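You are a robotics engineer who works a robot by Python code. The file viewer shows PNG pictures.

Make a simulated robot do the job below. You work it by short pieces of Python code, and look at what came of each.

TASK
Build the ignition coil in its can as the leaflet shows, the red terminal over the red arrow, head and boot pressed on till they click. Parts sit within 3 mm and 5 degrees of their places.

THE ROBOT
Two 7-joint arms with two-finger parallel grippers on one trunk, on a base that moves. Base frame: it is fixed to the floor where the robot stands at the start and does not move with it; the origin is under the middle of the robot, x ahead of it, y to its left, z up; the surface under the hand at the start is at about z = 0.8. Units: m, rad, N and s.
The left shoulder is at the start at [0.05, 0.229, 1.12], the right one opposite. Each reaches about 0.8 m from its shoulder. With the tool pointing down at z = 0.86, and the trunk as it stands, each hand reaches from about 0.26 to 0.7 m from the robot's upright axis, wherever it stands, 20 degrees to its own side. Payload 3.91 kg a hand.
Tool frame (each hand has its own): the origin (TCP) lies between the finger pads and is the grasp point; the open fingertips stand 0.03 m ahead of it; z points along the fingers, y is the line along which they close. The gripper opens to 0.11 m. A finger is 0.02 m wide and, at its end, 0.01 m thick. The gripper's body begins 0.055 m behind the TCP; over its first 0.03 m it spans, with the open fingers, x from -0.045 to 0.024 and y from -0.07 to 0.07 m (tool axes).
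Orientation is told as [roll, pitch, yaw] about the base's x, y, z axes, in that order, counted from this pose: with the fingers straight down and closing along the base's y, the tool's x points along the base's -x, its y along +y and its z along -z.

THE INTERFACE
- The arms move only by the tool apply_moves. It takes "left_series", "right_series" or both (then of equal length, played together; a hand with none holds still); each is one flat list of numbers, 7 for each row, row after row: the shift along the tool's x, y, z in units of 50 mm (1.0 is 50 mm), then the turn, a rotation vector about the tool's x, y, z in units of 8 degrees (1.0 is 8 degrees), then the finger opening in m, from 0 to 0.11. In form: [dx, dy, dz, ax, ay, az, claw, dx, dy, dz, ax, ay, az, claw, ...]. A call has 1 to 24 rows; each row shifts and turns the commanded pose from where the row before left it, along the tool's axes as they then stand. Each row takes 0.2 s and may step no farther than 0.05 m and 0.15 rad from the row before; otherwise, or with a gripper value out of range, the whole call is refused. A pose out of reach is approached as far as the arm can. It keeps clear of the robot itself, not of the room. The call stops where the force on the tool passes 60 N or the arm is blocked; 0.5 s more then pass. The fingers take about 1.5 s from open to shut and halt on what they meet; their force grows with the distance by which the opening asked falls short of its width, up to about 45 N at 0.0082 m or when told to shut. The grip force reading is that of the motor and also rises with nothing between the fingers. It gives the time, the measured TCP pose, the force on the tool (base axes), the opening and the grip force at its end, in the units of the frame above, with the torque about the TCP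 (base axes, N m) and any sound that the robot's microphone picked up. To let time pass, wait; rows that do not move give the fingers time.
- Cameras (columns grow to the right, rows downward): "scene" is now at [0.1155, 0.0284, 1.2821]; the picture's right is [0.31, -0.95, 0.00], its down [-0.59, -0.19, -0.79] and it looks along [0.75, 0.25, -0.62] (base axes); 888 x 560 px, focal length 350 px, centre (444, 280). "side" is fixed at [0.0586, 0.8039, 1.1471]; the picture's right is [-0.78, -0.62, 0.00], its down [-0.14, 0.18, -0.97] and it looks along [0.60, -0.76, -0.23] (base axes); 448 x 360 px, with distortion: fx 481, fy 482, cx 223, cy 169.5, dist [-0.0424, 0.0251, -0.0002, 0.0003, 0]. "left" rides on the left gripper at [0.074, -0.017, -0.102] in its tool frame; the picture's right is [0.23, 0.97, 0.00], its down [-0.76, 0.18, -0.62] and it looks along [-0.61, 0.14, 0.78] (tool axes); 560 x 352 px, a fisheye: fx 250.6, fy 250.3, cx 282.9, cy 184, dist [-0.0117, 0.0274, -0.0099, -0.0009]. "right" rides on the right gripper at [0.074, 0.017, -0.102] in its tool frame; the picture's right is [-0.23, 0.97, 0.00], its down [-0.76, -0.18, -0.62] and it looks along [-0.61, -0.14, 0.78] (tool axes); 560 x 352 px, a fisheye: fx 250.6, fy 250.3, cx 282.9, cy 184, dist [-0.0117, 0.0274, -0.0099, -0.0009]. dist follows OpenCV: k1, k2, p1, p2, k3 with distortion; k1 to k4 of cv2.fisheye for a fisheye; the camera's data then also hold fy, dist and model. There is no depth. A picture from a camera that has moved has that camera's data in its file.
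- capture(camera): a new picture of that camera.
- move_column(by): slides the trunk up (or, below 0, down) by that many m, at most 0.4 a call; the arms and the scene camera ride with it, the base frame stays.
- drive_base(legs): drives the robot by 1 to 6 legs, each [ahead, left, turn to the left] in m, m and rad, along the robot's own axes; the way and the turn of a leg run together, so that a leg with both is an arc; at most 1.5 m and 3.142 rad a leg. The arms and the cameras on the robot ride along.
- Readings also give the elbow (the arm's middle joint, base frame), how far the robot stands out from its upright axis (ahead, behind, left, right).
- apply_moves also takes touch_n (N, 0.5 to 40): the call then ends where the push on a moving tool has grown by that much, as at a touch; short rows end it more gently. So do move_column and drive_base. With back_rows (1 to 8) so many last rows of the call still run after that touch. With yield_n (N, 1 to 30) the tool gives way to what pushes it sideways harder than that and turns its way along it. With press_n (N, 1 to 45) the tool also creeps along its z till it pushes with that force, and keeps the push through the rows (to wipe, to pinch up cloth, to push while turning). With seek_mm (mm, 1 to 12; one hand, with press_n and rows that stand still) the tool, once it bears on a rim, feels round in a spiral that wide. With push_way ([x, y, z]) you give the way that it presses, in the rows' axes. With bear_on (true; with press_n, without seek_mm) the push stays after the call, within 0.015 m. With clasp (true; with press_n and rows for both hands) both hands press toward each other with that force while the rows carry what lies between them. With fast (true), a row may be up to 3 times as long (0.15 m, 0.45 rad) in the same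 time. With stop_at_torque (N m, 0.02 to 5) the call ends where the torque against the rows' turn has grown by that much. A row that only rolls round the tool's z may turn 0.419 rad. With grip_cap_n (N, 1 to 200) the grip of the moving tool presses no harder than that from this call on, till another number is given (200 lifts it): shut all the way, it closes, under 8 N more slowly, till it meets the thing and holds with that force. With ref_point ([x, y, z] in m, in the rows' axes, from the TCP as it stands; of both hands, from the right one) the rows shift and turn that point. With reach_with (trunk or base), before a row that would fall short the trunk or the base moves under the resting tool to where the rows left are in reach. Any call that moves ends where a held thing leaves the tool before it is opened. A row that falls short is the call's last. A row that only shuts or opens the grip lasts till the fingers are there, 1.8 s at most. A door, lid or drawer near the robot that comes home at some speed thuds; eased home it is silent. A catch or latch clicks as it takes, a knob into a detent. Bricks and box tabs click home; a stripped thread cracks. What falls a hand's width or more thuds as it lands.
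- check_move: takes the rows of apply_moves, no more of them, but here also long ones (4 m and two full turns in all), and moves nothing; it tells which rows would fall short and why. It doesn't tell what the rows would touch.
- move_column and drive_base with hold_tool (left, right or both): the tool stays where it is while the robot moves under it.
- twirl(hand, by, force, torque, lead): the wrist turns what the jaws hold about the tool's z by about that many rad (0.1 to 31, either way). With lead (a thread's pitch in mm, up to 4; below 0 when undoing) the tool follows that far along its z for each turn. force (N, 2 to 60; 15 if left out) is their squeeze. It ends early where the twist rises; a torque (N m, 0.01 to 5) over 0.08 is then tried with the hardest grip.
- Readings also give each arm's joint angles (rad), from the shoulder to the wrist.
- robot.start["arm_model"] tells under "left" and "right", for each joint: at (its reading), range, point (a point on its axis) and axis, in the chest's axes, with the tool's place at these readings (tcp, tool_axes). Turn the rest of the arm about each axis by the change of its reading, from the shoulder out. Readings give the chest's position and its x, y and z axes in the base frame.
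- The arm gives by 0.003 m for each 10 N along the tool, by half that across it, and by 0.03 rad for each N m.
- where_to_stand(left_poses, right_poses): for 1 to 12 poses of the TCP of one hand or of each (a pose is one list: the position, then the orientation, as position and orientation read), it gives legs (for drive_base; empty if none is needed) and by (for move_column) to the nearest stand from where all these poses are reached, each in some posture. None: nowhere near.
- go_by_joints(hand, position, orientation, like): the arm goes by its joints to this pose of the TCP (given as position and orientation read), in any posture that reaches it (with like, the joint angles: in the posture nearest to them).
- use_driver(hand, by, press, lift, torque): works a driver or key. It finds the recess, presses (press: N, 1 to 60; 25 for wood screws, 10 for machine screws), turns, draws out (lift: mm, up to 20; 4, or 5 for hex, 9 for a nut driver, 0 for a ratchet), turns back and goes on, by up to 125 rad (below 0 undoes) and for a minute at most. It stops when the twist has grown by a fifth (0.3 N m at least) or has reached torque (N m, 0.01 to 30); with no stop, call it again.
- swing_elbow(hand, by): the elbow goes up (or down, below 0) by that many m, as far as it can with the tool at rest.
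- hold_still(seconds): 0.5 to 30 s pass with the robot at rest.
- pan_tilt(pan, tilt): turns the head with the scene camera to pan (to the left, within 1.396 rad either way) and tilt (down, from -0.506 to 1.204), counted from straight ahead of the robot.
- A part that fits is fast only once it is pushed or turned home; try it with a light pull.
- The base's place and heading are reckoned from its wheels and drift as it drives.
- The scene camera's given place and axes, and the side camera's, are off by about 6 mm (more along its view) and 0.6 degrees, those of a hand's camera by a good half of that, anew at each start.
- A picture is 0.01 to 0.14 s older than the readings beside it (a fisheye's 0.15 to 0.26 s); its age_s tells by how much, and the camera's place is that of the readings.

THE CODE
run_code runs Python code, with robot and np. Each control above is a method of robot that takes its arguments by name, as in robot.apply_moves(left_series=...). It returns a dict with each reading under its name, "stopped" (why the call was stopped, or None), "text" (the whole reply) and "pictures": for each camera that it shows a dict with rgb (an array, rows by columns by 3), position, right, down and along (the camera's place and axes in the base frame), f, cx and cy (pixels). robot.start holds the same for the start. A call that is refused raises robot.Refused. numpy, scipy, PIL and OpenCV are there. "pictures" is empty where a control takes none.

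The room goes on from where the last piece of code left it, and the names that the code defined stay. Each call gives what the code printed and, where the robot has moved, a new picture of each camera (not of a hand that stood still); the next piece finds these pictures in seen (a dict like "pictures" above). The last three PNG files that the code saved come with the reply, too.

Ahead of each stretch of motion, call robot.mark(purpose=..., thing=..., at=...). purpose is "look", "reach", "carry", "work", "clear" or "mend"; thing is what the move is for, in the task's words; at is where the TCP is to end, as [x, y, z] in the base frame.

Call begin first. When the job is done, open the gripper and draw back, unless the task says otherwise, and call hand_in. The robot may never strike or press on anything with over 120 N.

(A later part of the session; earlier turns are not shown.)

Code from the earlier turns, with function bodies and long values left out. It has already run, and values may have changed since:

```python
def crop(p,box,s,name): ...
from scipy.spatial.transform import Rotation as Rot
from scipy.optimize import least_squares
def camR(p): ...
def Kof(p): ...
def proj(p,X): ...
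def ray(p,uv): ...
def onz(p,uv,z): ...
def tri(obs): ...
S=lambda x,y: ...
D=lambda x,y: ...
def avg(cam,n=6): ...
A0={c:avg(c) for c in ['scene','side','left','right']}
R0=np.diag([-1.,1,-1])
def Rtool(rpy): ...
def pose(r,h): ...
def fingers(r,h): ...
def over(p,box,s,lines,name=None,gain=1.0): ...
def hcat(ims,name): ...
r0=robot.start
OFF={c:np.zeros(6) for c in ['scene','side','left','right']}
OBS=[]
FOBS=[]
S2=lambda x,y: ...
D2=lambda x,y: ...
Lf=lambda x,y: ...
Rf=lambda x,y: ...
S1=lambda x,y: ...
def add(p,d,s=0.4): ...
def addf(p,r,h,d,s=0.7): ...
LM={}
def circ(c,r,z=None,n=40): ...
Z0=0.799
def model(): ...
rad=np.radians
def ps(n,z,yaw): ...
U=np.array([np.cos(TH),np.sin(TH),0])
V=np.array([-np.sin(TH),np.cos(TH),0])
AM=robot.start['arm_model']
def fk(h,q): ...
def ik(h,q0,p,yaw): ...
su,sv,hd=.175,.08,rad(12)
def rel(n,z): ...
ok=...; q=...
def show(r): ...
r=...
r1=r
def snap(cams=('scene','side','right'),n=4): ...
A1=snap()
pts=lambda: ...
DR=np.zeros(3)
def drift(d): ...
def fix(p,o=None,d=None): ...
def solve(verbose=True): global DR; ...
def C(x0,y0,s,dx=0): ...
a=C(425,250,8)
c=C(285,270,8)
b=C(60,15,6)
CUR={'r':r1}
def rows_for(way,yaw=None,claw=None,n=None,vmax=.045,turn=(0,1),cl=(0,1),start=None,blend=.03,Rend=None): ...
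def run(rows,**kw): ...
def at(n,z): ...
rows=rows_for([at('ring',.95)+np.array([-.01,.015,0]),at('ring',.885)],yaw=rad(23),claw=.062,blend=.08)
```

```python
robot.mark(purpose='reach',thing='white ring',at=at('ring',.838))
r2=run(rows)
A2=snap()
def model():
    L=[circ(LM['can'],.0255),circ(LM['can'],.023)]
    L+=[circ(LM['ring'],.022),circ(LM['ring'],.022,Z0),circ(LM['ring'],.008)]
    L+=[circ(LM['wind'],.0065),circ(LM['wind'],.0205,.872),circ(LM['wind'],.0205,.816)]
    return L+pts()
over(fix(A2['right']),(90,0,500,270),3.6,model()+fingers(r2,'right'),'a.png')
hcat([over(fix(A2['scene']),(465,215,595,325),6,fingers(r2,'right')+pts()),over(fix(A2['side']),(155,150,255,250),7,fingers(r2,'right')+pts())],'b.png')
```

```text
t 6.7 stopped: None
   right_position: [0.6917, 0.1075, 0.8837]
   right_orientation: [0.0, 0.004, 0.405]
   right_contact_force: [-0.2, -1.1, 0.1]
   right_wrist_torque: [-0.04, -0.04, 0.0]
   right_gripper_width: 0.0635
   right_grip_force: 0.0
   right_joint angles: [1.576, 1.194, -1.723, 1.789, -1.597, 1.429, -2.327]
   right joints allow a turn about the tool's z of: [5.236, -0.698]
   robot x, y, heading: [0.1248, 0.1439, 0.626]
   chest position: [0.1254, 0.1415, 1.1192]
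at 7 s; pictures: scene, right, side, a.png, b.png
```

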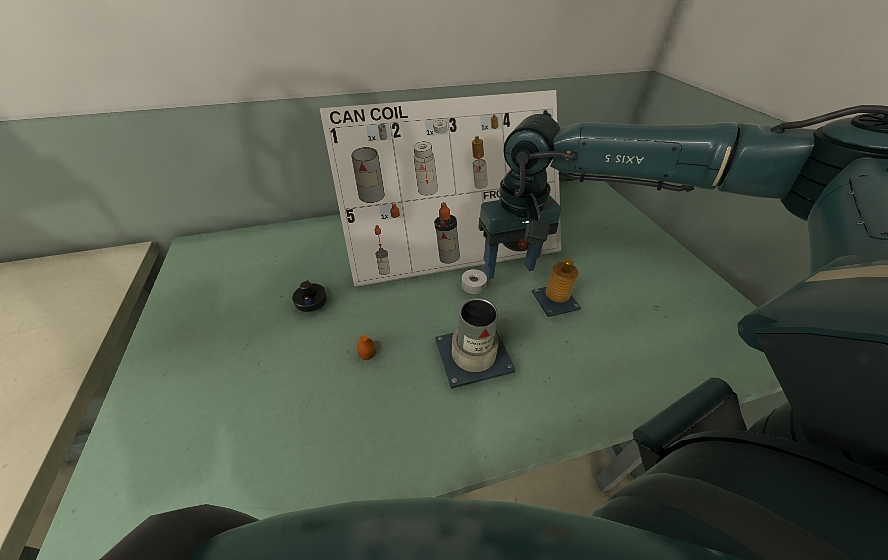

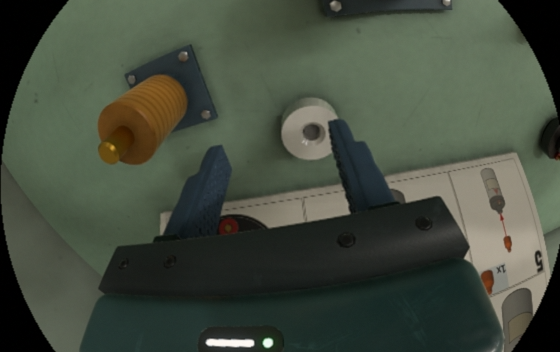

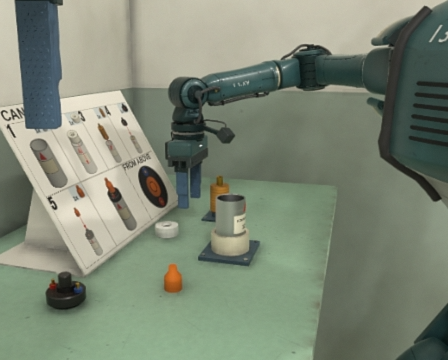

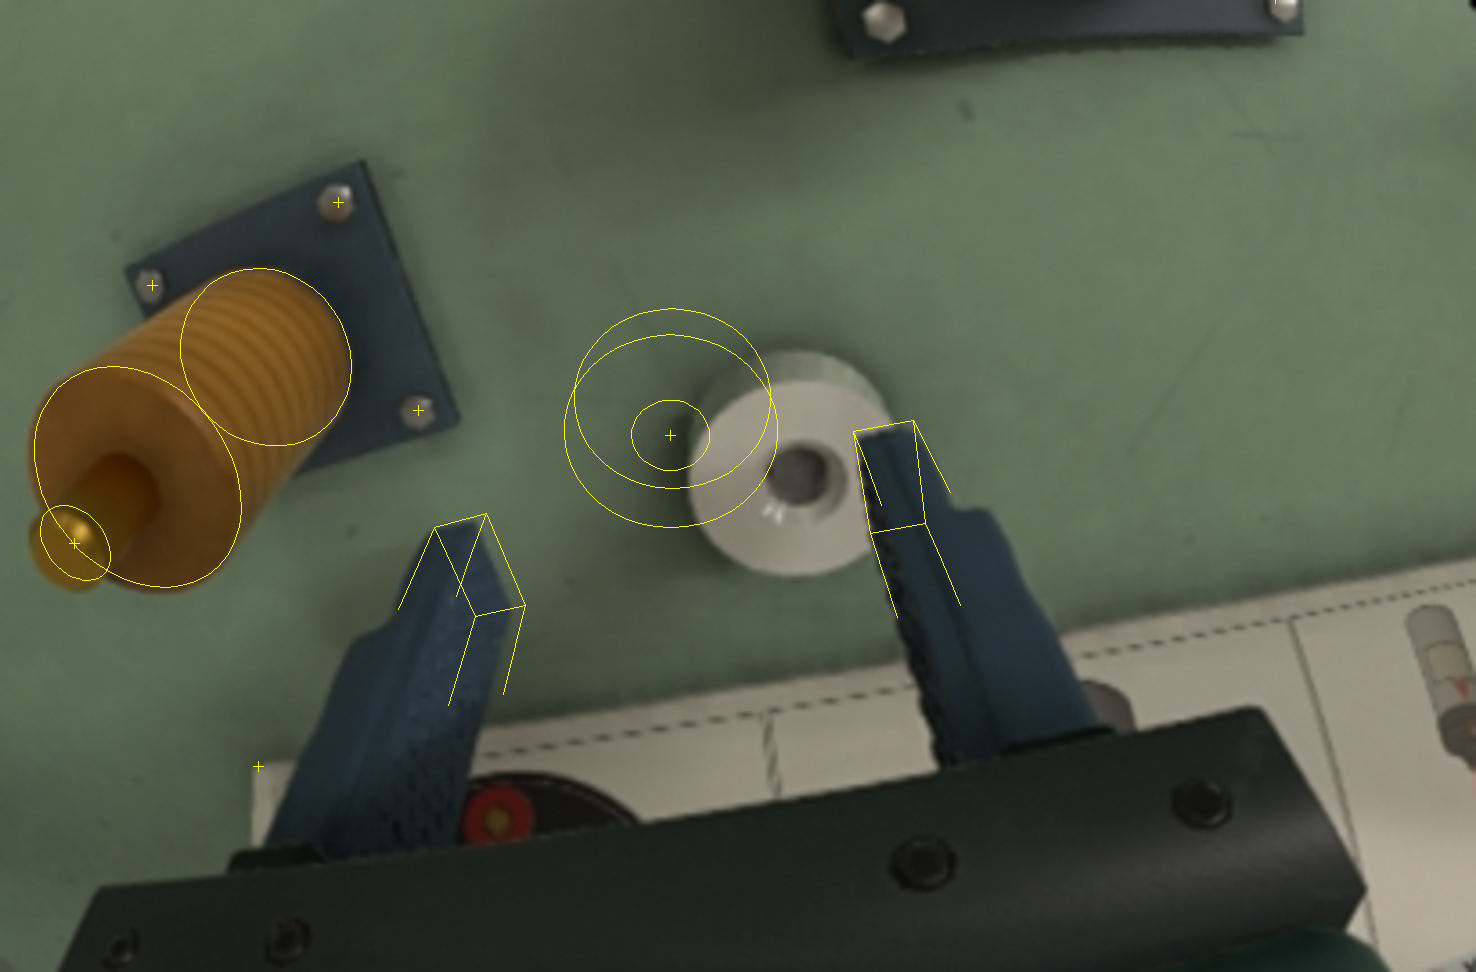

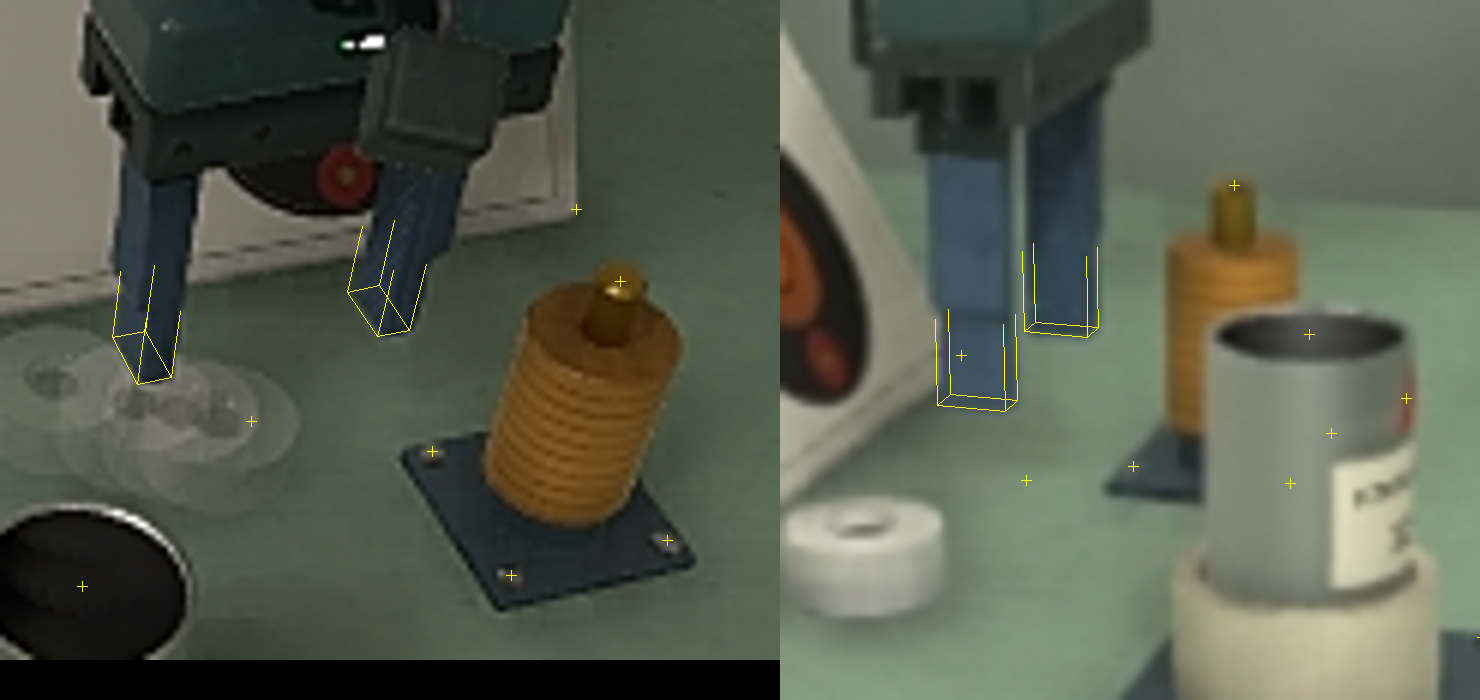

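```python
A3=snap()
over(fix(A3['right']),(90,0,500,270),3.6,pts(),'a.png')
hcat([over(fix(A3['scene']),(445,235,575,345),6,pts()),over(fix(A3['side']),(145,160,245,260),7,pts())],'b.png')
print(np.abs(A3['scene']['rgb'][260:305,450:525].astype(int)-seen['scene']['rgb'][260:305,450:525]).max())
print(A3['right']['position'],A2['right']['position'],r2['pictures']['right']['position'])
```

```text
3
Traceback (most recent call last):
  File "code13", line 6, in <module>
    print(A3['right']['position'],A2['right']['position'],r2['pictures']['right']['position'])
                                                          ~~~~~~~~~~~~~~^^^^^^^^^
KeyError: 'right'
at 7 s; pictures: a.png, b.png
```

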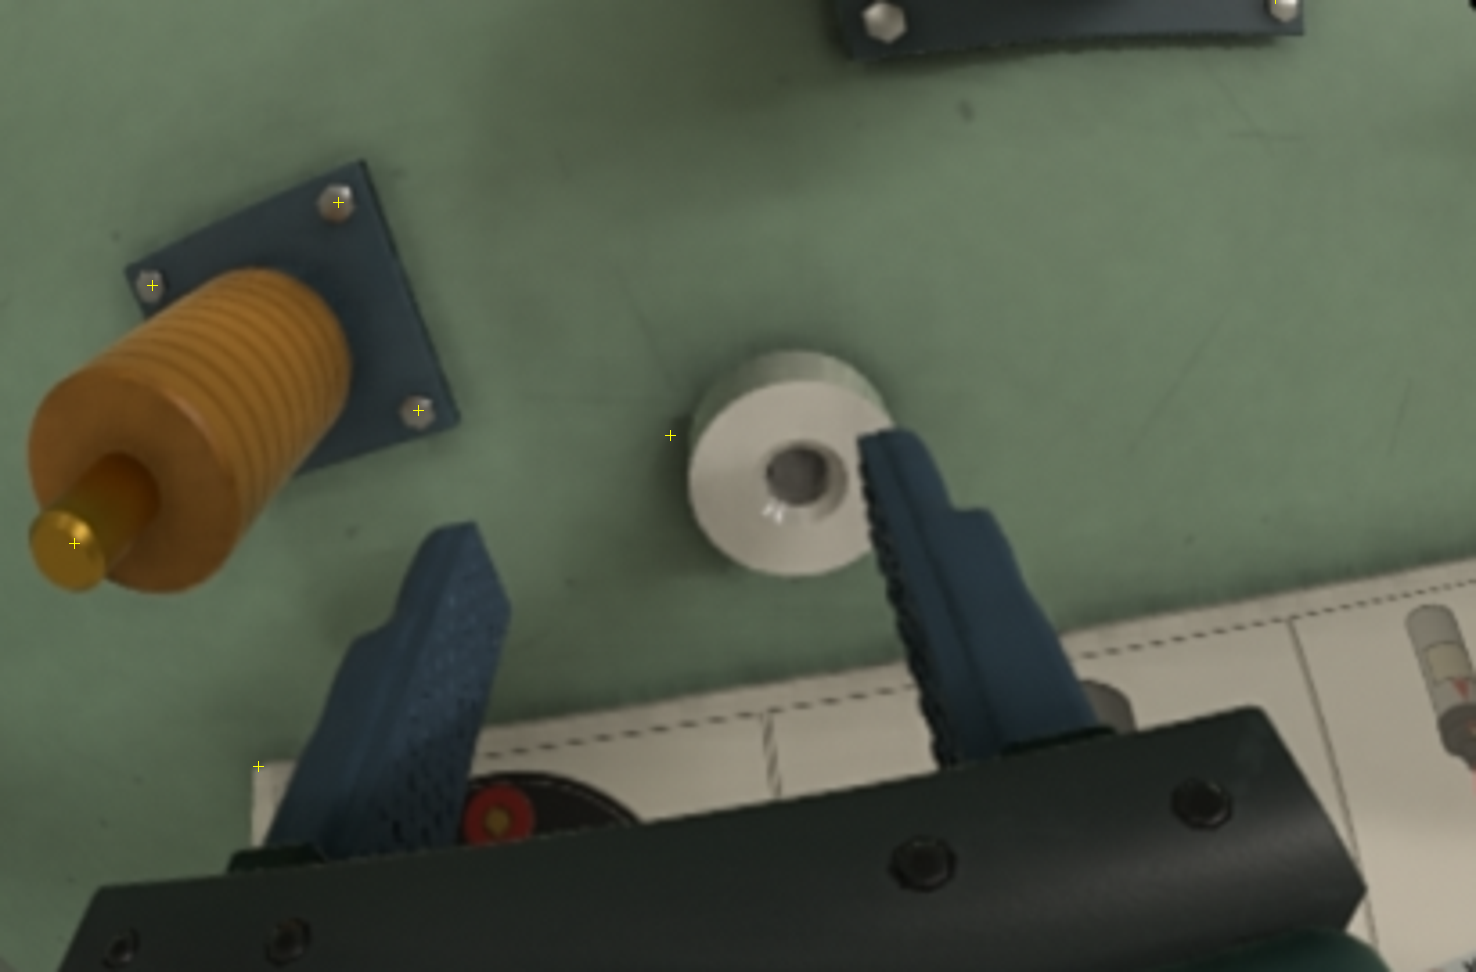

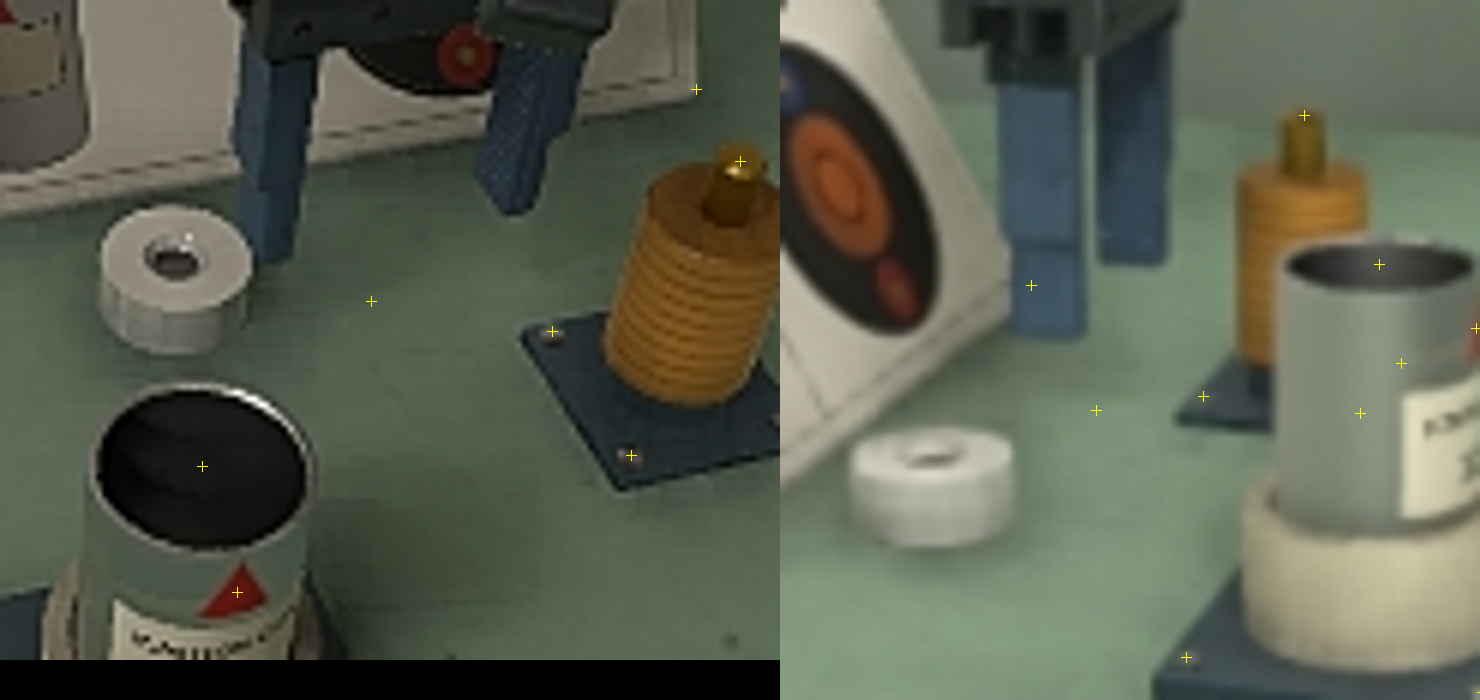

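```python
r3=robot.hold_still(seconds=0.5); CUR['r']=r3; show(r3)
A3=snap()
over(fix(A3['right']),(90,0,500,270),3.6,pts()+fingers(r3,'right'),'a.png')
hcat([over(fix(A3['scene']),(425,235,555,345),6,pts()+fingers(r3,'right')),over(fix(A3['side']),(125,160,225,260),7,pts()+fingers(r3,'right'))],'b.png')
print(A3['right']['position'],A2['right']['position'])
```

```text
t 7.5 stopped: None
   right_position: [0.6915, 0.1078, 0.8842]
   right_orientation: [0.002, 0.004, 0.406]
   right_contact_force: [-0.9, 0.3, -0.5]
   right_mean force: [-0.16, -0.05, -0.07]
   right_wrist_torque: [0.04, 0.02, 0.01]
   right_gripper_width: 0.0635
   right_grip_force: 0.0
   right_joint angles: [1.578, 1.194, -1.721, 1.791, -1.597, 1.431, -2.325]
   robot x, y, heading: [0.1248, 0.1439, 0.626]
   chest position: [0.1254, 0.1415, 1.1192]
[0.6163 0.0937 0.9872] [0.6164 0.0936 0.987 ]
at 8 s; pictures: scene, side, a.png, b.png
```

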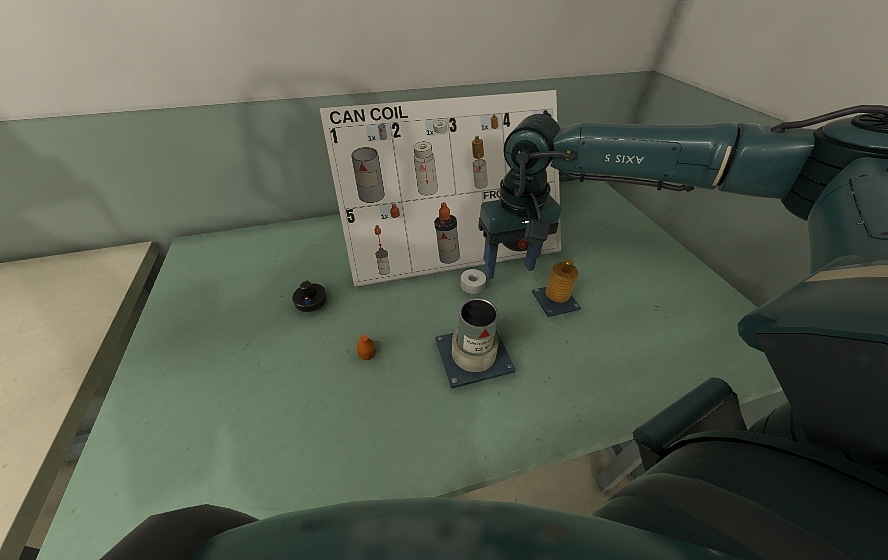

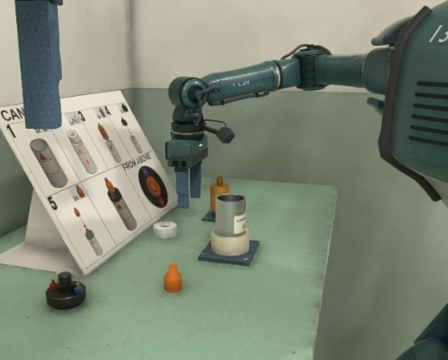

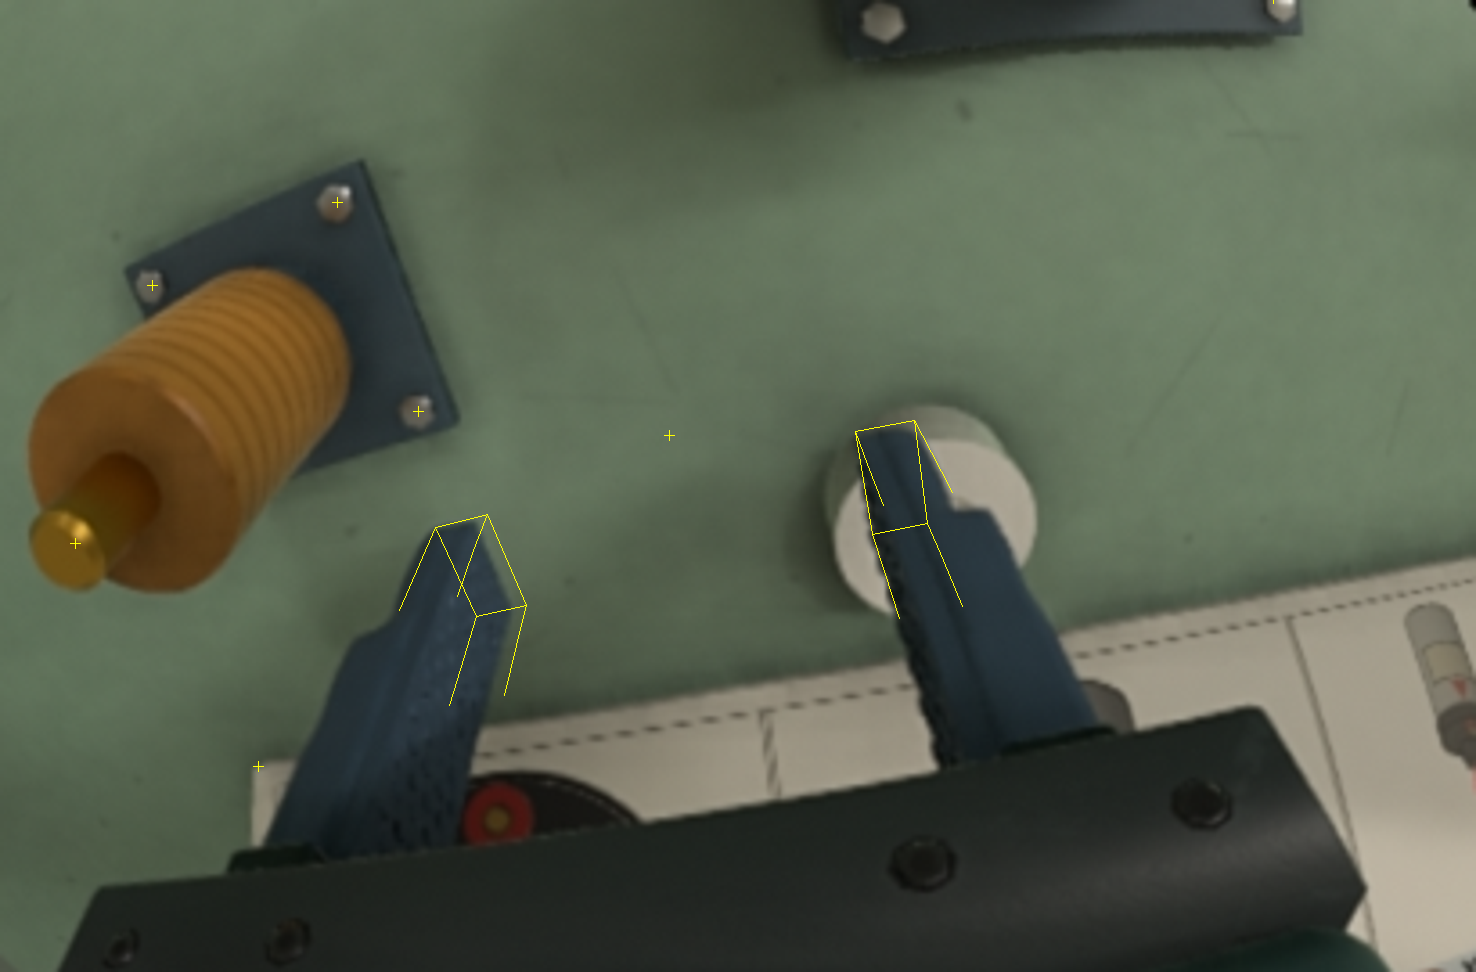

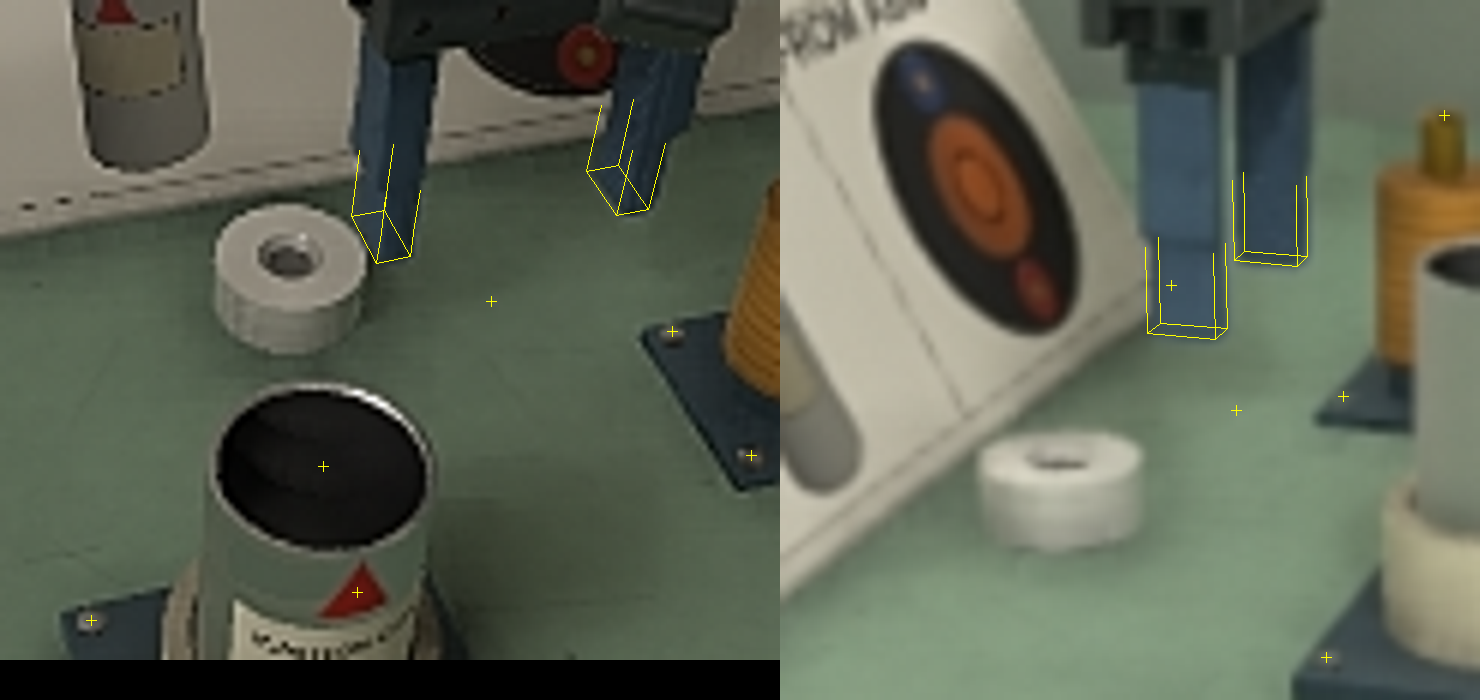

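```python
b=C(90,0,3.6); a=C(425,235,6); c=C(125,160,7,780)
add(A3['right'],dict(wFL=b(335,202),wFR=b(149,286),wBL=b(416,411),wind=b(68,549),sBL=b(1281,4),sBR=b(883,21)),.5)
add(A0['scene'],dict(sBR=S2(533,531)))
add(A3['scene'],dict(ring2=a(290,256)));add(A3['side'],dict(ring2=c(1060,457)))
addf(A3['right'],r3,'right',{(1,-1,0):b(475,520),(-1,-1,0):b(513,606),(1,1,0):b(858,436)})
addf(A3['side'],r3,'right',{(0,1,.5):c(1188,334),(0,-1,.5):c(1273,262)},.5)
solve()
print(LM['ring2']@U,LM['ring2']@V,LM['can']@U,LM['can']@V)
L=[circ(LM['ring2'],.022),circ(LM['ring2'],.022,Z0)]
t,R=pose(r3,'right'); cp=t+R@[.074,.017,-.102]
hcat([over(fix(A3['right']),(300,95,400,185),8,L),over(fix(A3['side']),(155,100,255,215),7,[cp[None],circ(cp,.03),circ(cp,.03,cp[2]-.02)])],'a.png')
```

```text
{'scene': array([ 0.0048,  0.0022,  0.0078, -0.0035, -0.0037,  0.0084]), 'side': array([ 0.0004,  0.0001,  0.0047, -0.0017, -0.0034,  0.0016]), 'left': array([ 0.0004, -0.0001,  0.0023,  0.001 ,  0.0028, -0.0018]), 'right': array([ 0.0038,  0.0003, -0.0008,  0.0052,  0.0045, -0.0082])} [-0.0004  0.0012 -0.0004] [-0.0018 -0.0024  0.0052] rms 0.6550678194892178
arrow [0.5264 0.1445 0.8878] [1.2 0.5 1.7]
blue [0.604  0.4392 0.8319] [0.8 0.5 1.1]
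boot [0.5331 0.319  0.8378] [0.6 0.4 1. ]
can [0.5498 0.1547 0.902 ] [0.6 0.4 1. ]
head [0.6228 0.4465 0.8422] [0.8 0.6 1.1]
lfL [0.6679 0.3831 0.804 ] [0.9 0.6 1.2]
lfR [ 0.8253 -0.0073  0.8043] [1.8 1.2 1.6]
red [0.6426 0.4541 0.8307] [1.7 1.  1.5]
ring [0.6919 0.1058 0.8189] [1.  0.6 1.2]
ring2 [0.7033 0.1668 0.8192] [1.3 0.8 1.3]
sBL [0.5674 0.21   0.8102] [0.5 0.4 1. ]
sBR [0.6015 0.1307 0.8102] [0.5 0.4 1.4]
sFL [0.4982 0.1794 0.8093] [0.6 0.5 1.1]
sFR [0.5326 0.1003 0.8082] [0.6 0.5 1.2]
wBL [0.6979 0.0499 0.8076] [0.9 0.5 1.6]
wFL [0.6519 0.0302 0.8066] [0.6 0.5 1.4]
wFR [ 0.6718 -0.0163  0.8064] [0.7 0.6 1.4]
wind [0.6847 0.017  0.8923] [0.7 0.6 1.1]
  big ('right', (1, 1, 0)) [-2.3913  0.2616]
  big ('scene', (-1, 1, 0)) [0.8053 1.9371]
0.7123306172057065 -0.12246268093637949 0.5664446693550103 -0.07339433863043811
at 8 s; pictures: a.png
```

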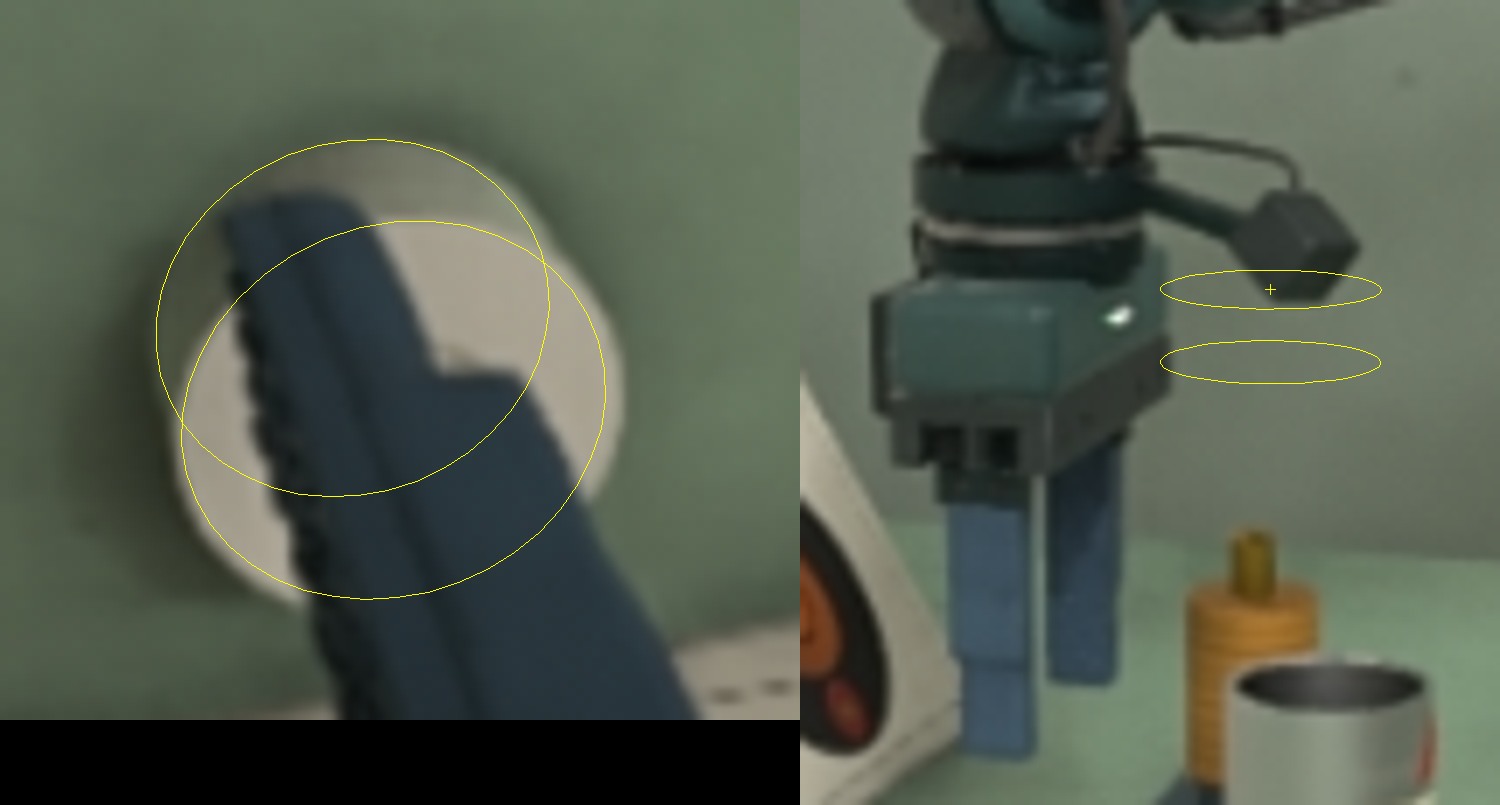

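```python
robot.mark(purpose='reach',thing='white ring',at=at('ring2',.84))
r4=run(rows_for([at('ring2',.874),at('ring2',.857)],yaw=rad(23),vmax=.03,blend=.02))
import time
def settle_snap(cams=('scene','side','right'),n=3):
    time.sleep(.5); return snap(cams,n)
A4=settle_snap()
over(fix(A4['right']),(190,60,390,220),6,[circ(LM['ring2'],.0228),circ(LM['ring2'],.0228,.801),circ(LM['ring2'],.0085)]+fingers(r4,'right'),'a.png')
```

```text
t 8.7 stopped: None
   right_position: [0.7023, 0.1656, 0.8568]
   right_orientation: [-0.002, -0.004, 0.398]
   right_contact_force: [-0.5, 0.8, -0.7]
   right_wrist_torque: [0.0, -0.02, -0.01]
   right_gripper_width: 0.0635
   right_grip_force: 0.1
   right_joint angles: [1.536, 0.991, -1.754, 1.63, -1.607, 1.36, -2.271]
   right joints allow a turn about the tool's z of: [5.236, -0.698]
   robot x, y, heading: [0.1248, 0.1439, 0.626]
   chest position: [0.126, 0.1413, 1.1212]
at 9 s; pictures: scene, right, side, a.png
```

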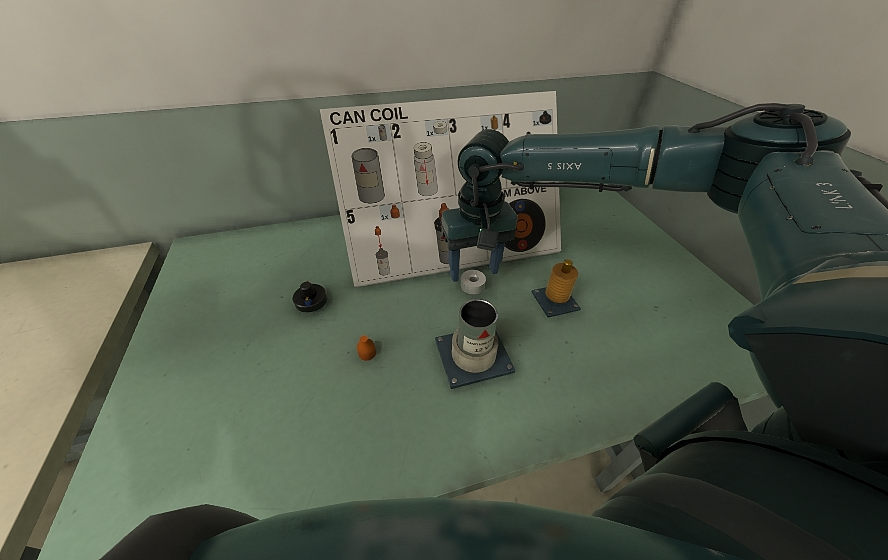

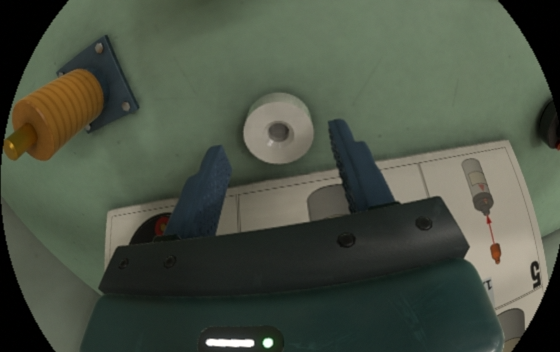

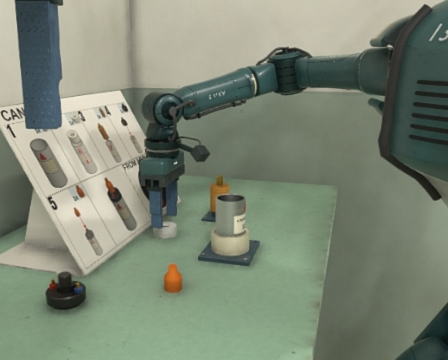

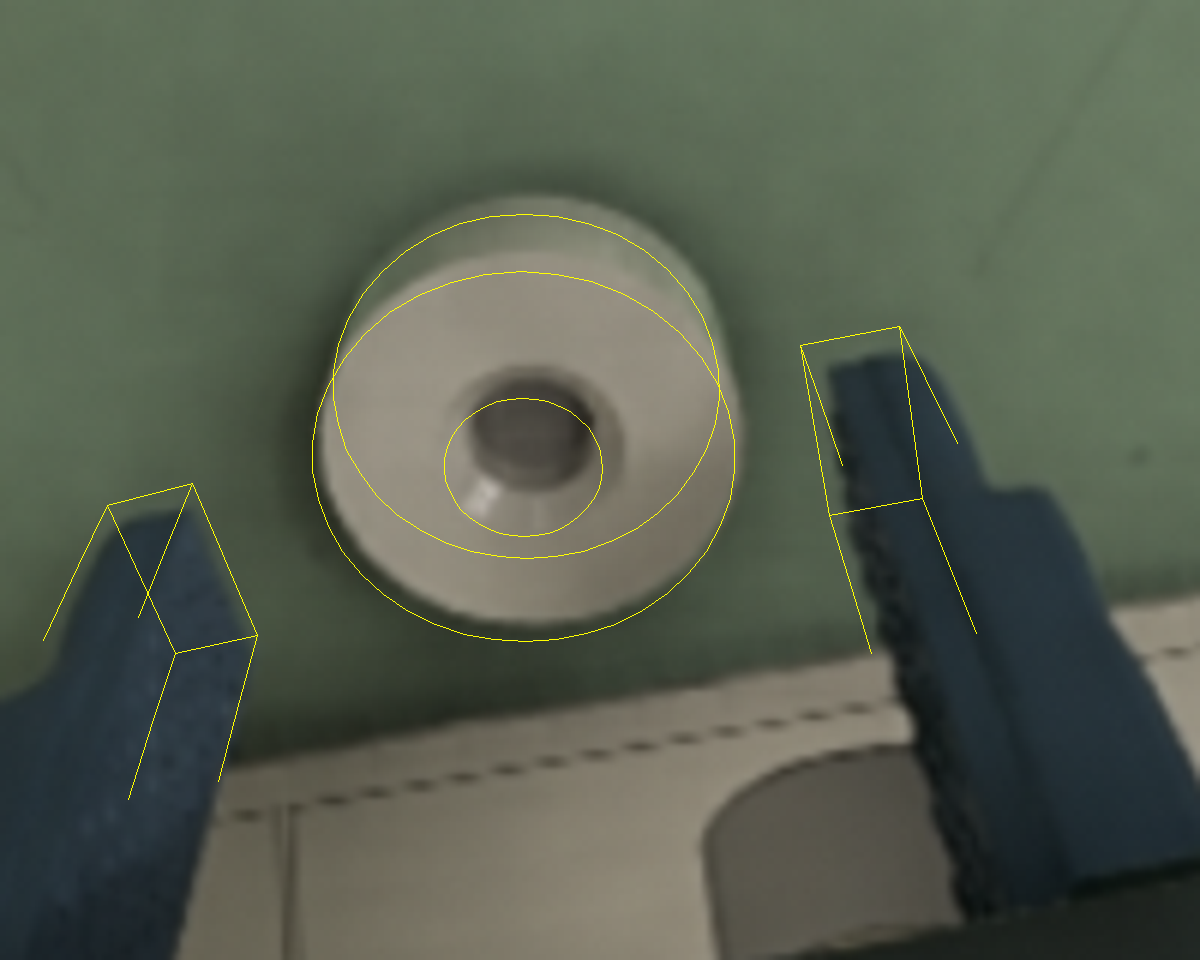

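```python
for r_,A in((r0,A0),(r1,A1),(r3,A3),(r4,A4)):
    t,R=pose(r_,'right'); p=A['right']; print(R.T@(p['position']-t),(camR(p)@R).ravel())
print(seen['right']['position'],A4['right']['position'])
```

```text
[ 0.0743  0.0182 -0.1017] [-0.2283  0.9736  0.0007 -0.7618 -0.1782 -0.6229 -0.6063 -0.1428  0.7823]
[ 0.0731  0.0183 -0.1027] [-0.2262  0.9741 -0.0019 -0.7616 -0.1781 -0.6231 -0.6073 -0.1396  0.7821]
[ 0.0751  0.017  -0.1027] [-0.2288  0.9735 -0.0014 -0.7603 -0.1796 -0.6243 -0.608  -0.1417  0.7812]
[ 0.0735  0.0183 -0.1042] [-0.2282  0.9736 -0.0027 -0.7611 -0.1801 -0.6232 -0.6072 -0.1401  0.7821]
[0.627  0.154  0.9607] [0.627  0.154  0.9607]
at 9 s; pictures: none, as the robot has not moved
```

```python
from scipy.ndimage import map_coordinates, gaussian_filter
CP=np.array([.0741,.0174,-.1023]); CM=camR(dict(right=[-.2283,.9736,0],down=[-.7613,-.1786,-.6233],along=[-.6069,-.1423,.782]))
def toolpose(p):
    R=camR(p).T@CM; return p['position']-R@CP,R
def intool(p):
    q=dict(p); q['position']=CP; q['right'],q['down'],q['along']=CM; q['old']=False; q['cam']='right'; return fix(q)
for i,o in enumerate(FOBS):
    if o[0]['cam']=='right': FOBS[i]=(o[0],*toolpose(o[0]),*o[3:])
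def edges(p,c,r,ang,w=5,sign=0):
    X=np.c_[c[0]+r*np.cos(ang),c[1]+r*np.sin(ang),np.full(len(ang),c[2])]
    X2=np.c_[c[0]+r*np.cos(ang+.01),c[1]+r*np.sin(ang+.01),np.full(len(ang),c[2])]
    uv=proj(p,X); tg=proj(p,X2)-uv; n=np.c_[tg[:,1],-tg[:,0]]; n/=np.linalg.norm(n,axis=1)[:,None]
    n*=np.sign(((uv-proj(p,c))*n).sum(1))[:,None]
    s=np.arange(-w,w+.01,.1); G=gaussian_filter(p['rgb'].astype(float),(.5,.5,0)); xy=uv[:,None]+s[None,:,None]*n[:,None]
    v=np.stack([map_coordinates(G[...,k],[xy[...,1]-.5,xy[...,0]-.5],order=3,mode='nearest') for k in range(3)],-1)
    g=np.gradient(v,axis=1); m=np.linalg.norm(g,axis=2) if sign==0 else sign*g.sum(2)
    return uv+s[m.argmax(1)][:,None]*n
def fitc(p,c,r,ang=None,w=5,sign=0,fixr=False):
    ang=rad(np.arange(0,360,6.)) if ang is None else rad(np.array(ang,float)); c=np.array(c,float)
    for it in range(3):
        E=onz(p,edges(p,c,r,ang,w if it==0 else min(w,2),sign),c[2])[:,:2]
        s=least_squares(lambda x:np.linalg.norm(E-x[:2],axis=1)-(r if fixr else x[2]),[c[0],c[1],r],loss='cauchy',f_scale=.0003,x_scale=.001)
        c[:2]=s.x[:2]; r=r if fixr else s.x[2]
    return c,round(float(r),5),round(float(np.median(np.abs(s.fun))),5)
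f=fitc(fix(A4['right']),LM['ring2']-.0023*U+.001*V,.0228,w=3); print(f)
add(A4['right'],dict(ring2=proj(fix(A4['right']),f[0])[0]),1.0)
solve()
f=fitc(fix(A4['right']),LM['ring2'],.0228,w=3); print(f)
t,R=toolpose(A4['right']); print('tool',t,'ring in tool',R.T@(f[0]-t))
print('scene',fitc(fix(A4['scene']),LM['ring2'],.0228,w=2), fitc(fix(A4['scene']),LM['can'],.023,w=2,sign=1))
```

```text
(array([0.7008, 0.1673, 0.8192]), 0.0226, 7e-05)
{'scene': array([ 0.0051,  0.0019,  0.0078, -0.0023, -0.0031,  0.0083]), 'side': array([ 0.0003, -0.0002,  0.0049, -0.0011, -0.004 ,  0.0027]), 'left': array([ 0.0004,  0.    ,  0.0024, -0.0006,  0.0027, -0.0021]), 'right': array([ 0.0038, -0.0002, -0.0007,  0.0051,  0.0044, -0.0081])} [-0.0004  0.0011 -0.0003] [-0.0016 -0.0024  0.0053] rms 0.6284660010703268
arrow [0.5261 0.1445 0.8877] [1.2 0.5 1.7]
blue [0.6035 0.4391 0.8318] [0.8 0.5 1.1]
boot [0.5327 0.319  0.8378] [0.6 0.4 1. ]
can [0.5495 0.1548 0.9019] [0.6 0.4 1. ]
head [0.6222 0.4464 0.842 ] [0.8 0.5 1.1]
lfL [0.6673 0.383  0.8038] [0.9 0.6 1.2]
lfR [ 0.8245 -0.0071  0.8041] [1.8 1.2 1.6]
red [0.6422 0.4539 0.8305] [1.7 1.  1.5]
ring [0.6914 0.1058 0.8187] [1.  0.6 1.2]
ring2 [0.7011 0.1673 0.8195] [1.  0.5 1.3]
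sBL [0.5671 0.2099 0.81  ] [0.5 0.4 1. ]
sBR [0.6011 0.1307 0.8099] [0.5 0.4 1.4]
sFL [0.4978 0.1794 0.8093] [0.6 0.5 1.1]
sFR [0.5322 0.1003 0.8082] [0.6 0.5 1.1]
wBL [0.6974 0.05   0.8073] [0.9 0.5 1.5]
wFL [0.6515 0.0303 0.8064] [0.6 0.5 1.4]
wFR [ 0.6714 -0.0161  0.8062] [0.7 0.6 1.4]
wind [0.6842 0.0172 0.8921] [0.7 0.6 1.1]
  big ('scene', (-1, 1, 0)) [0.8408 1.9653]
(array([0.7   , 0.1672, 0.8195]), 0.02248, 8e-05)
tool [0.7024 0.1669 0.8587] ring in tool [0.0023 0.0012 0.0392]
scene (array([0.7018, 0.1664, 0.8195]), 0.02288, 0.00021) (array([0.549 , 0.1547, 0.9019]), 0.02331, 0.00018)
at 9 s; pictures: none, as the robot has not moved
```

```python
def here(r,p=None):
    t,R=pose(r,'right')
    if p is not None:
        t2,R2=toolpose(p); t=.4*t+.6*t2; R=Rot.from_matrix([R,R2]).mean().as_matrix()
    return t,R
YW=rad(23); RY=Rtool([0,0,YW])
st=(here(r4,A4['right'])[0],RY)
G=[.7008,.1672,.8405]
robot.mark(purpose='reach',thing='white ring',at=G)
rows=rows_for([G],start=st,claw=.056,n=3)+[0,0,0,0,0,0,.0395]
r5=run(rows)
A5=settle_snap()
q=intool(A5['right']); t,R=toolpose(A5['right']); print(t,Rot.from_matrix(R@R0).as_euler('xyz'))
f=fitc(q,[0,0,t[2]-.8198],.0226,ang=list(range(-50,51,5))+list(range(130,231,5)),w=4); print(f)
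hcat([over(q,(200,90,360,230),6,[circ(f[0],f[1]),np.array([[0,0,f[0][2]]])]),over(fix(A5['side']),(135,195,195,255),12,[circ(G,.0226,.801)])],'a.png')
```

```text
t 10.2 stopped: None
   right_position: [0.7022, 0.1668, 0.8414]
   right_orientation: [0.0, -0.004, 0.398]
   right_contact_force: [0.3, 0.6, 0.0]
   right_wrist_torque: [-0.03, 0.05, 0.02]
   right_gripper_width: 0.0437
   right_grip_force: 22.6
   right_joint angles: [1.503, 0.983, -1.761, 1.621, -1.625, 1.323, -2.267]
   right joints allow a turn about the tool's z of: [5.236, -0.698]
   robot x, y, heading: [0.1248, 0.1439, 0.626]
   chest position: [0.126, 0.1414, 1.1212]
[0.7025 0.1675 0.841 ] [ 0.0008 -0.004   0.3987]
(array([-0.0009, -0.0004,  0.0212]), 0.02305, 8e-05)
at 10 s; pictures: scene, right, side, a.png
```

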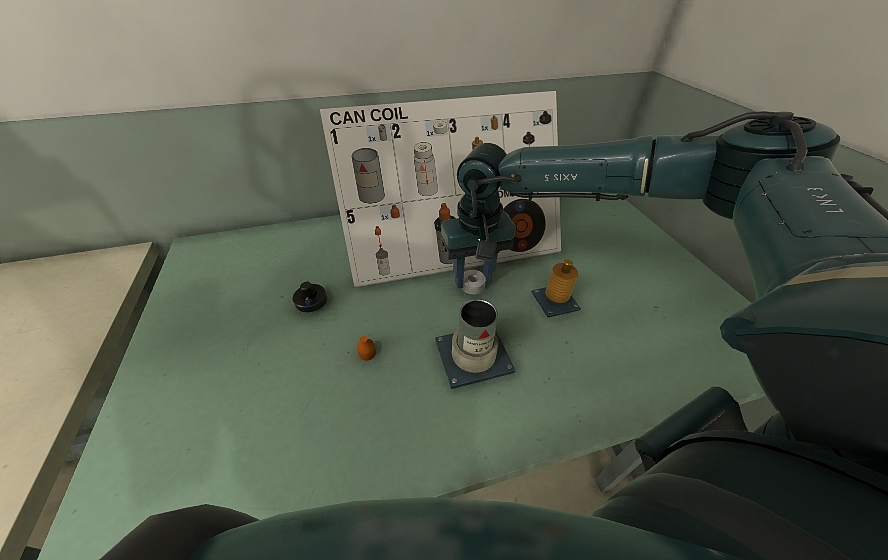

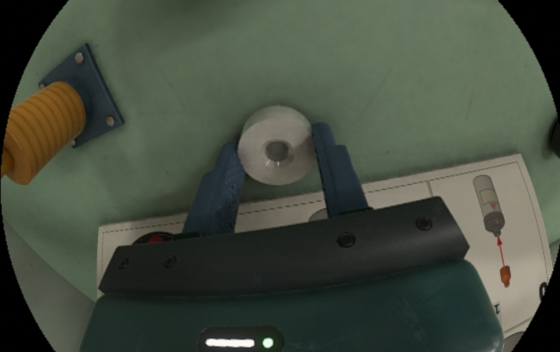

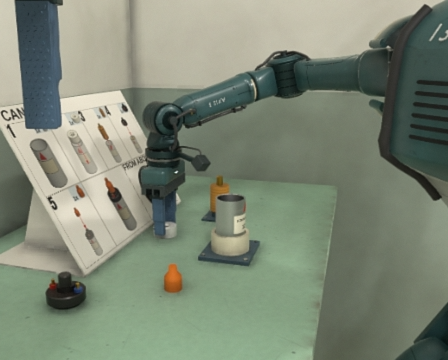

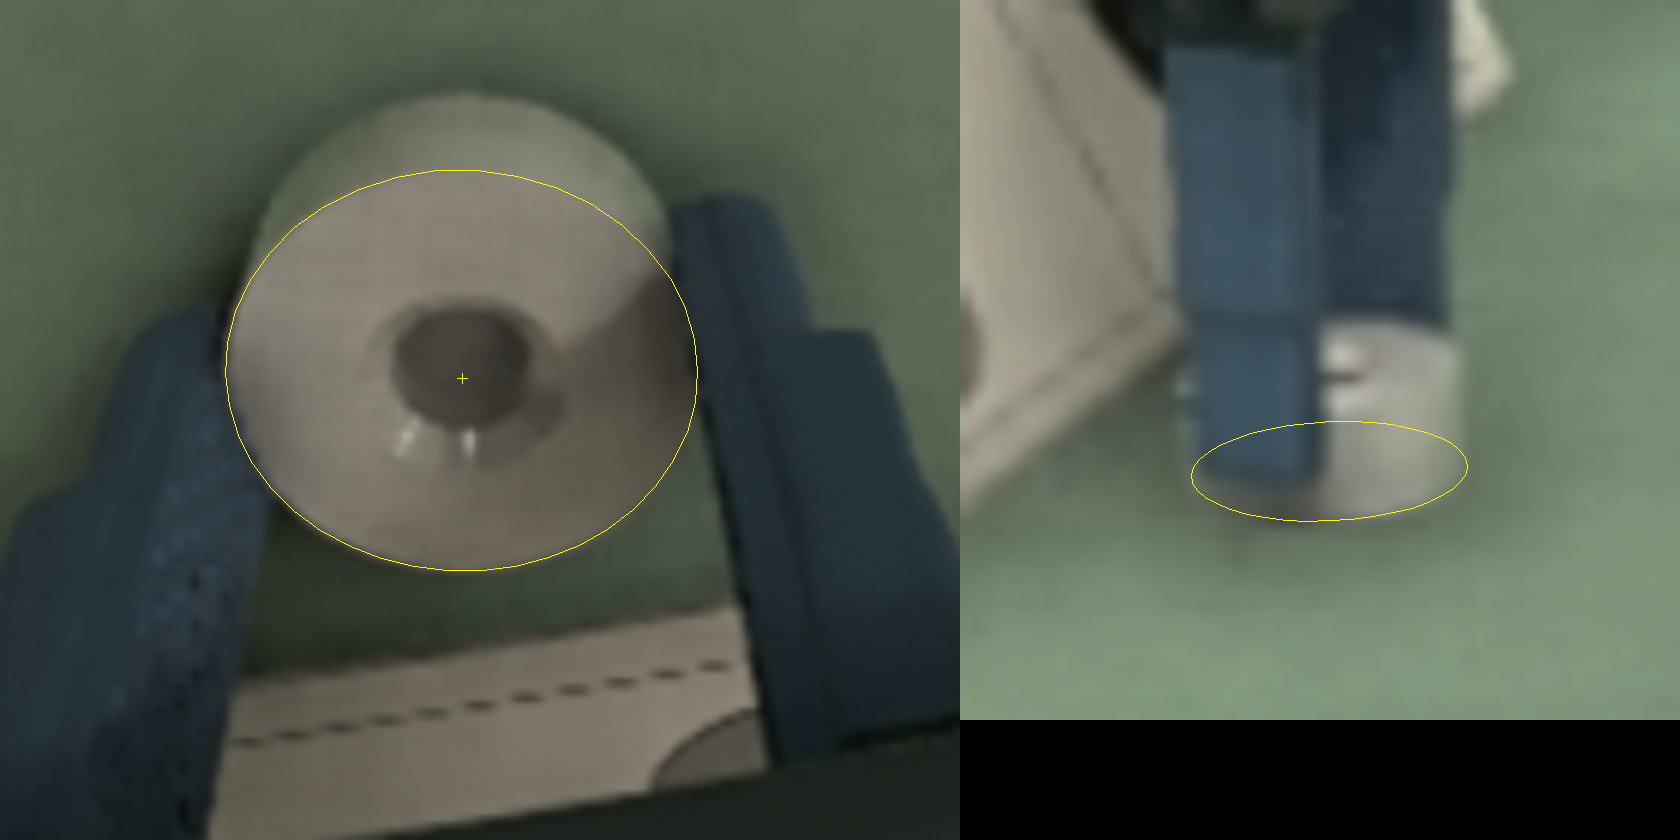

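```python
robot.mark(purpose='carry',thing='white ring into the can',at=at('can',.934))
st=here(r5,A5['right'])
r6=run(rows_for([st[0]+[-.01,0,.125],at('can',.975),at('can',.949)],start=st,yaw=YW,blend=.06))
A6=settle_snap()
q=intool(A6['right']); t,R=toolpose(A6['right']); print(t,Rot.from_matrix(R@R0).as_euler('xyz'))
f=fitc(q,f[0],.023,ang=list(range(-50,51,5))+list(range(130,231,5)),w=2); print(f)
Lc=[circ(LM['can'],.0233),circ(LM['can'],.026)]
over(fix(A6['right']),(190,30,370,210),6,Lc+pts(),'a.png')
Lr=[circ(t+R@[0,0,.04],.0226)]
hcat([over(fix(A6['side']),(200,165,260,225),12,Lc+Lr),over(fix(A6['side']),(200,165,260,225),12,[])],'b.png')
hcat([over(fix(A6['scene']),(445,275,515,345),10,Lc+Lr),over(fix(A6['scene']),(445,275,515,345),10,[])],'c.png')
```

```text
t 12.2 stopped: None
   right_position: [0.5488, 0.1549, 0.9483]
   right_orientation: [0.0, 0.0, 0.398]
   right_contact_force: [0.0, 0.1, -1.2]
   right_wrist_torque: [0.02, 0.01, -0.02]
   right_gripper_width: 0.0437
   right_grip_force: 21.7
   right_joint angles: [1.73, 1.115, -1.682, 2.241, -1.497, 1.552, -1.794]
   right joints allow a turn about the tool's z of: [4.712, -1.222]
   robot x, y, heading: [0.1248, 0.1439, 0.626]
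   chest position: [0.1245, 0.1419, 1.1209]
[0.5498 0.1553 0.948 ] [-0.0014 -0.0011  0.3983]
(array([-0.0009, -0.0004,  0.0212]), 0.02304, 0.0001)
at 12 s; pictures: scene, right, side, a.png, b.png, c.png
```

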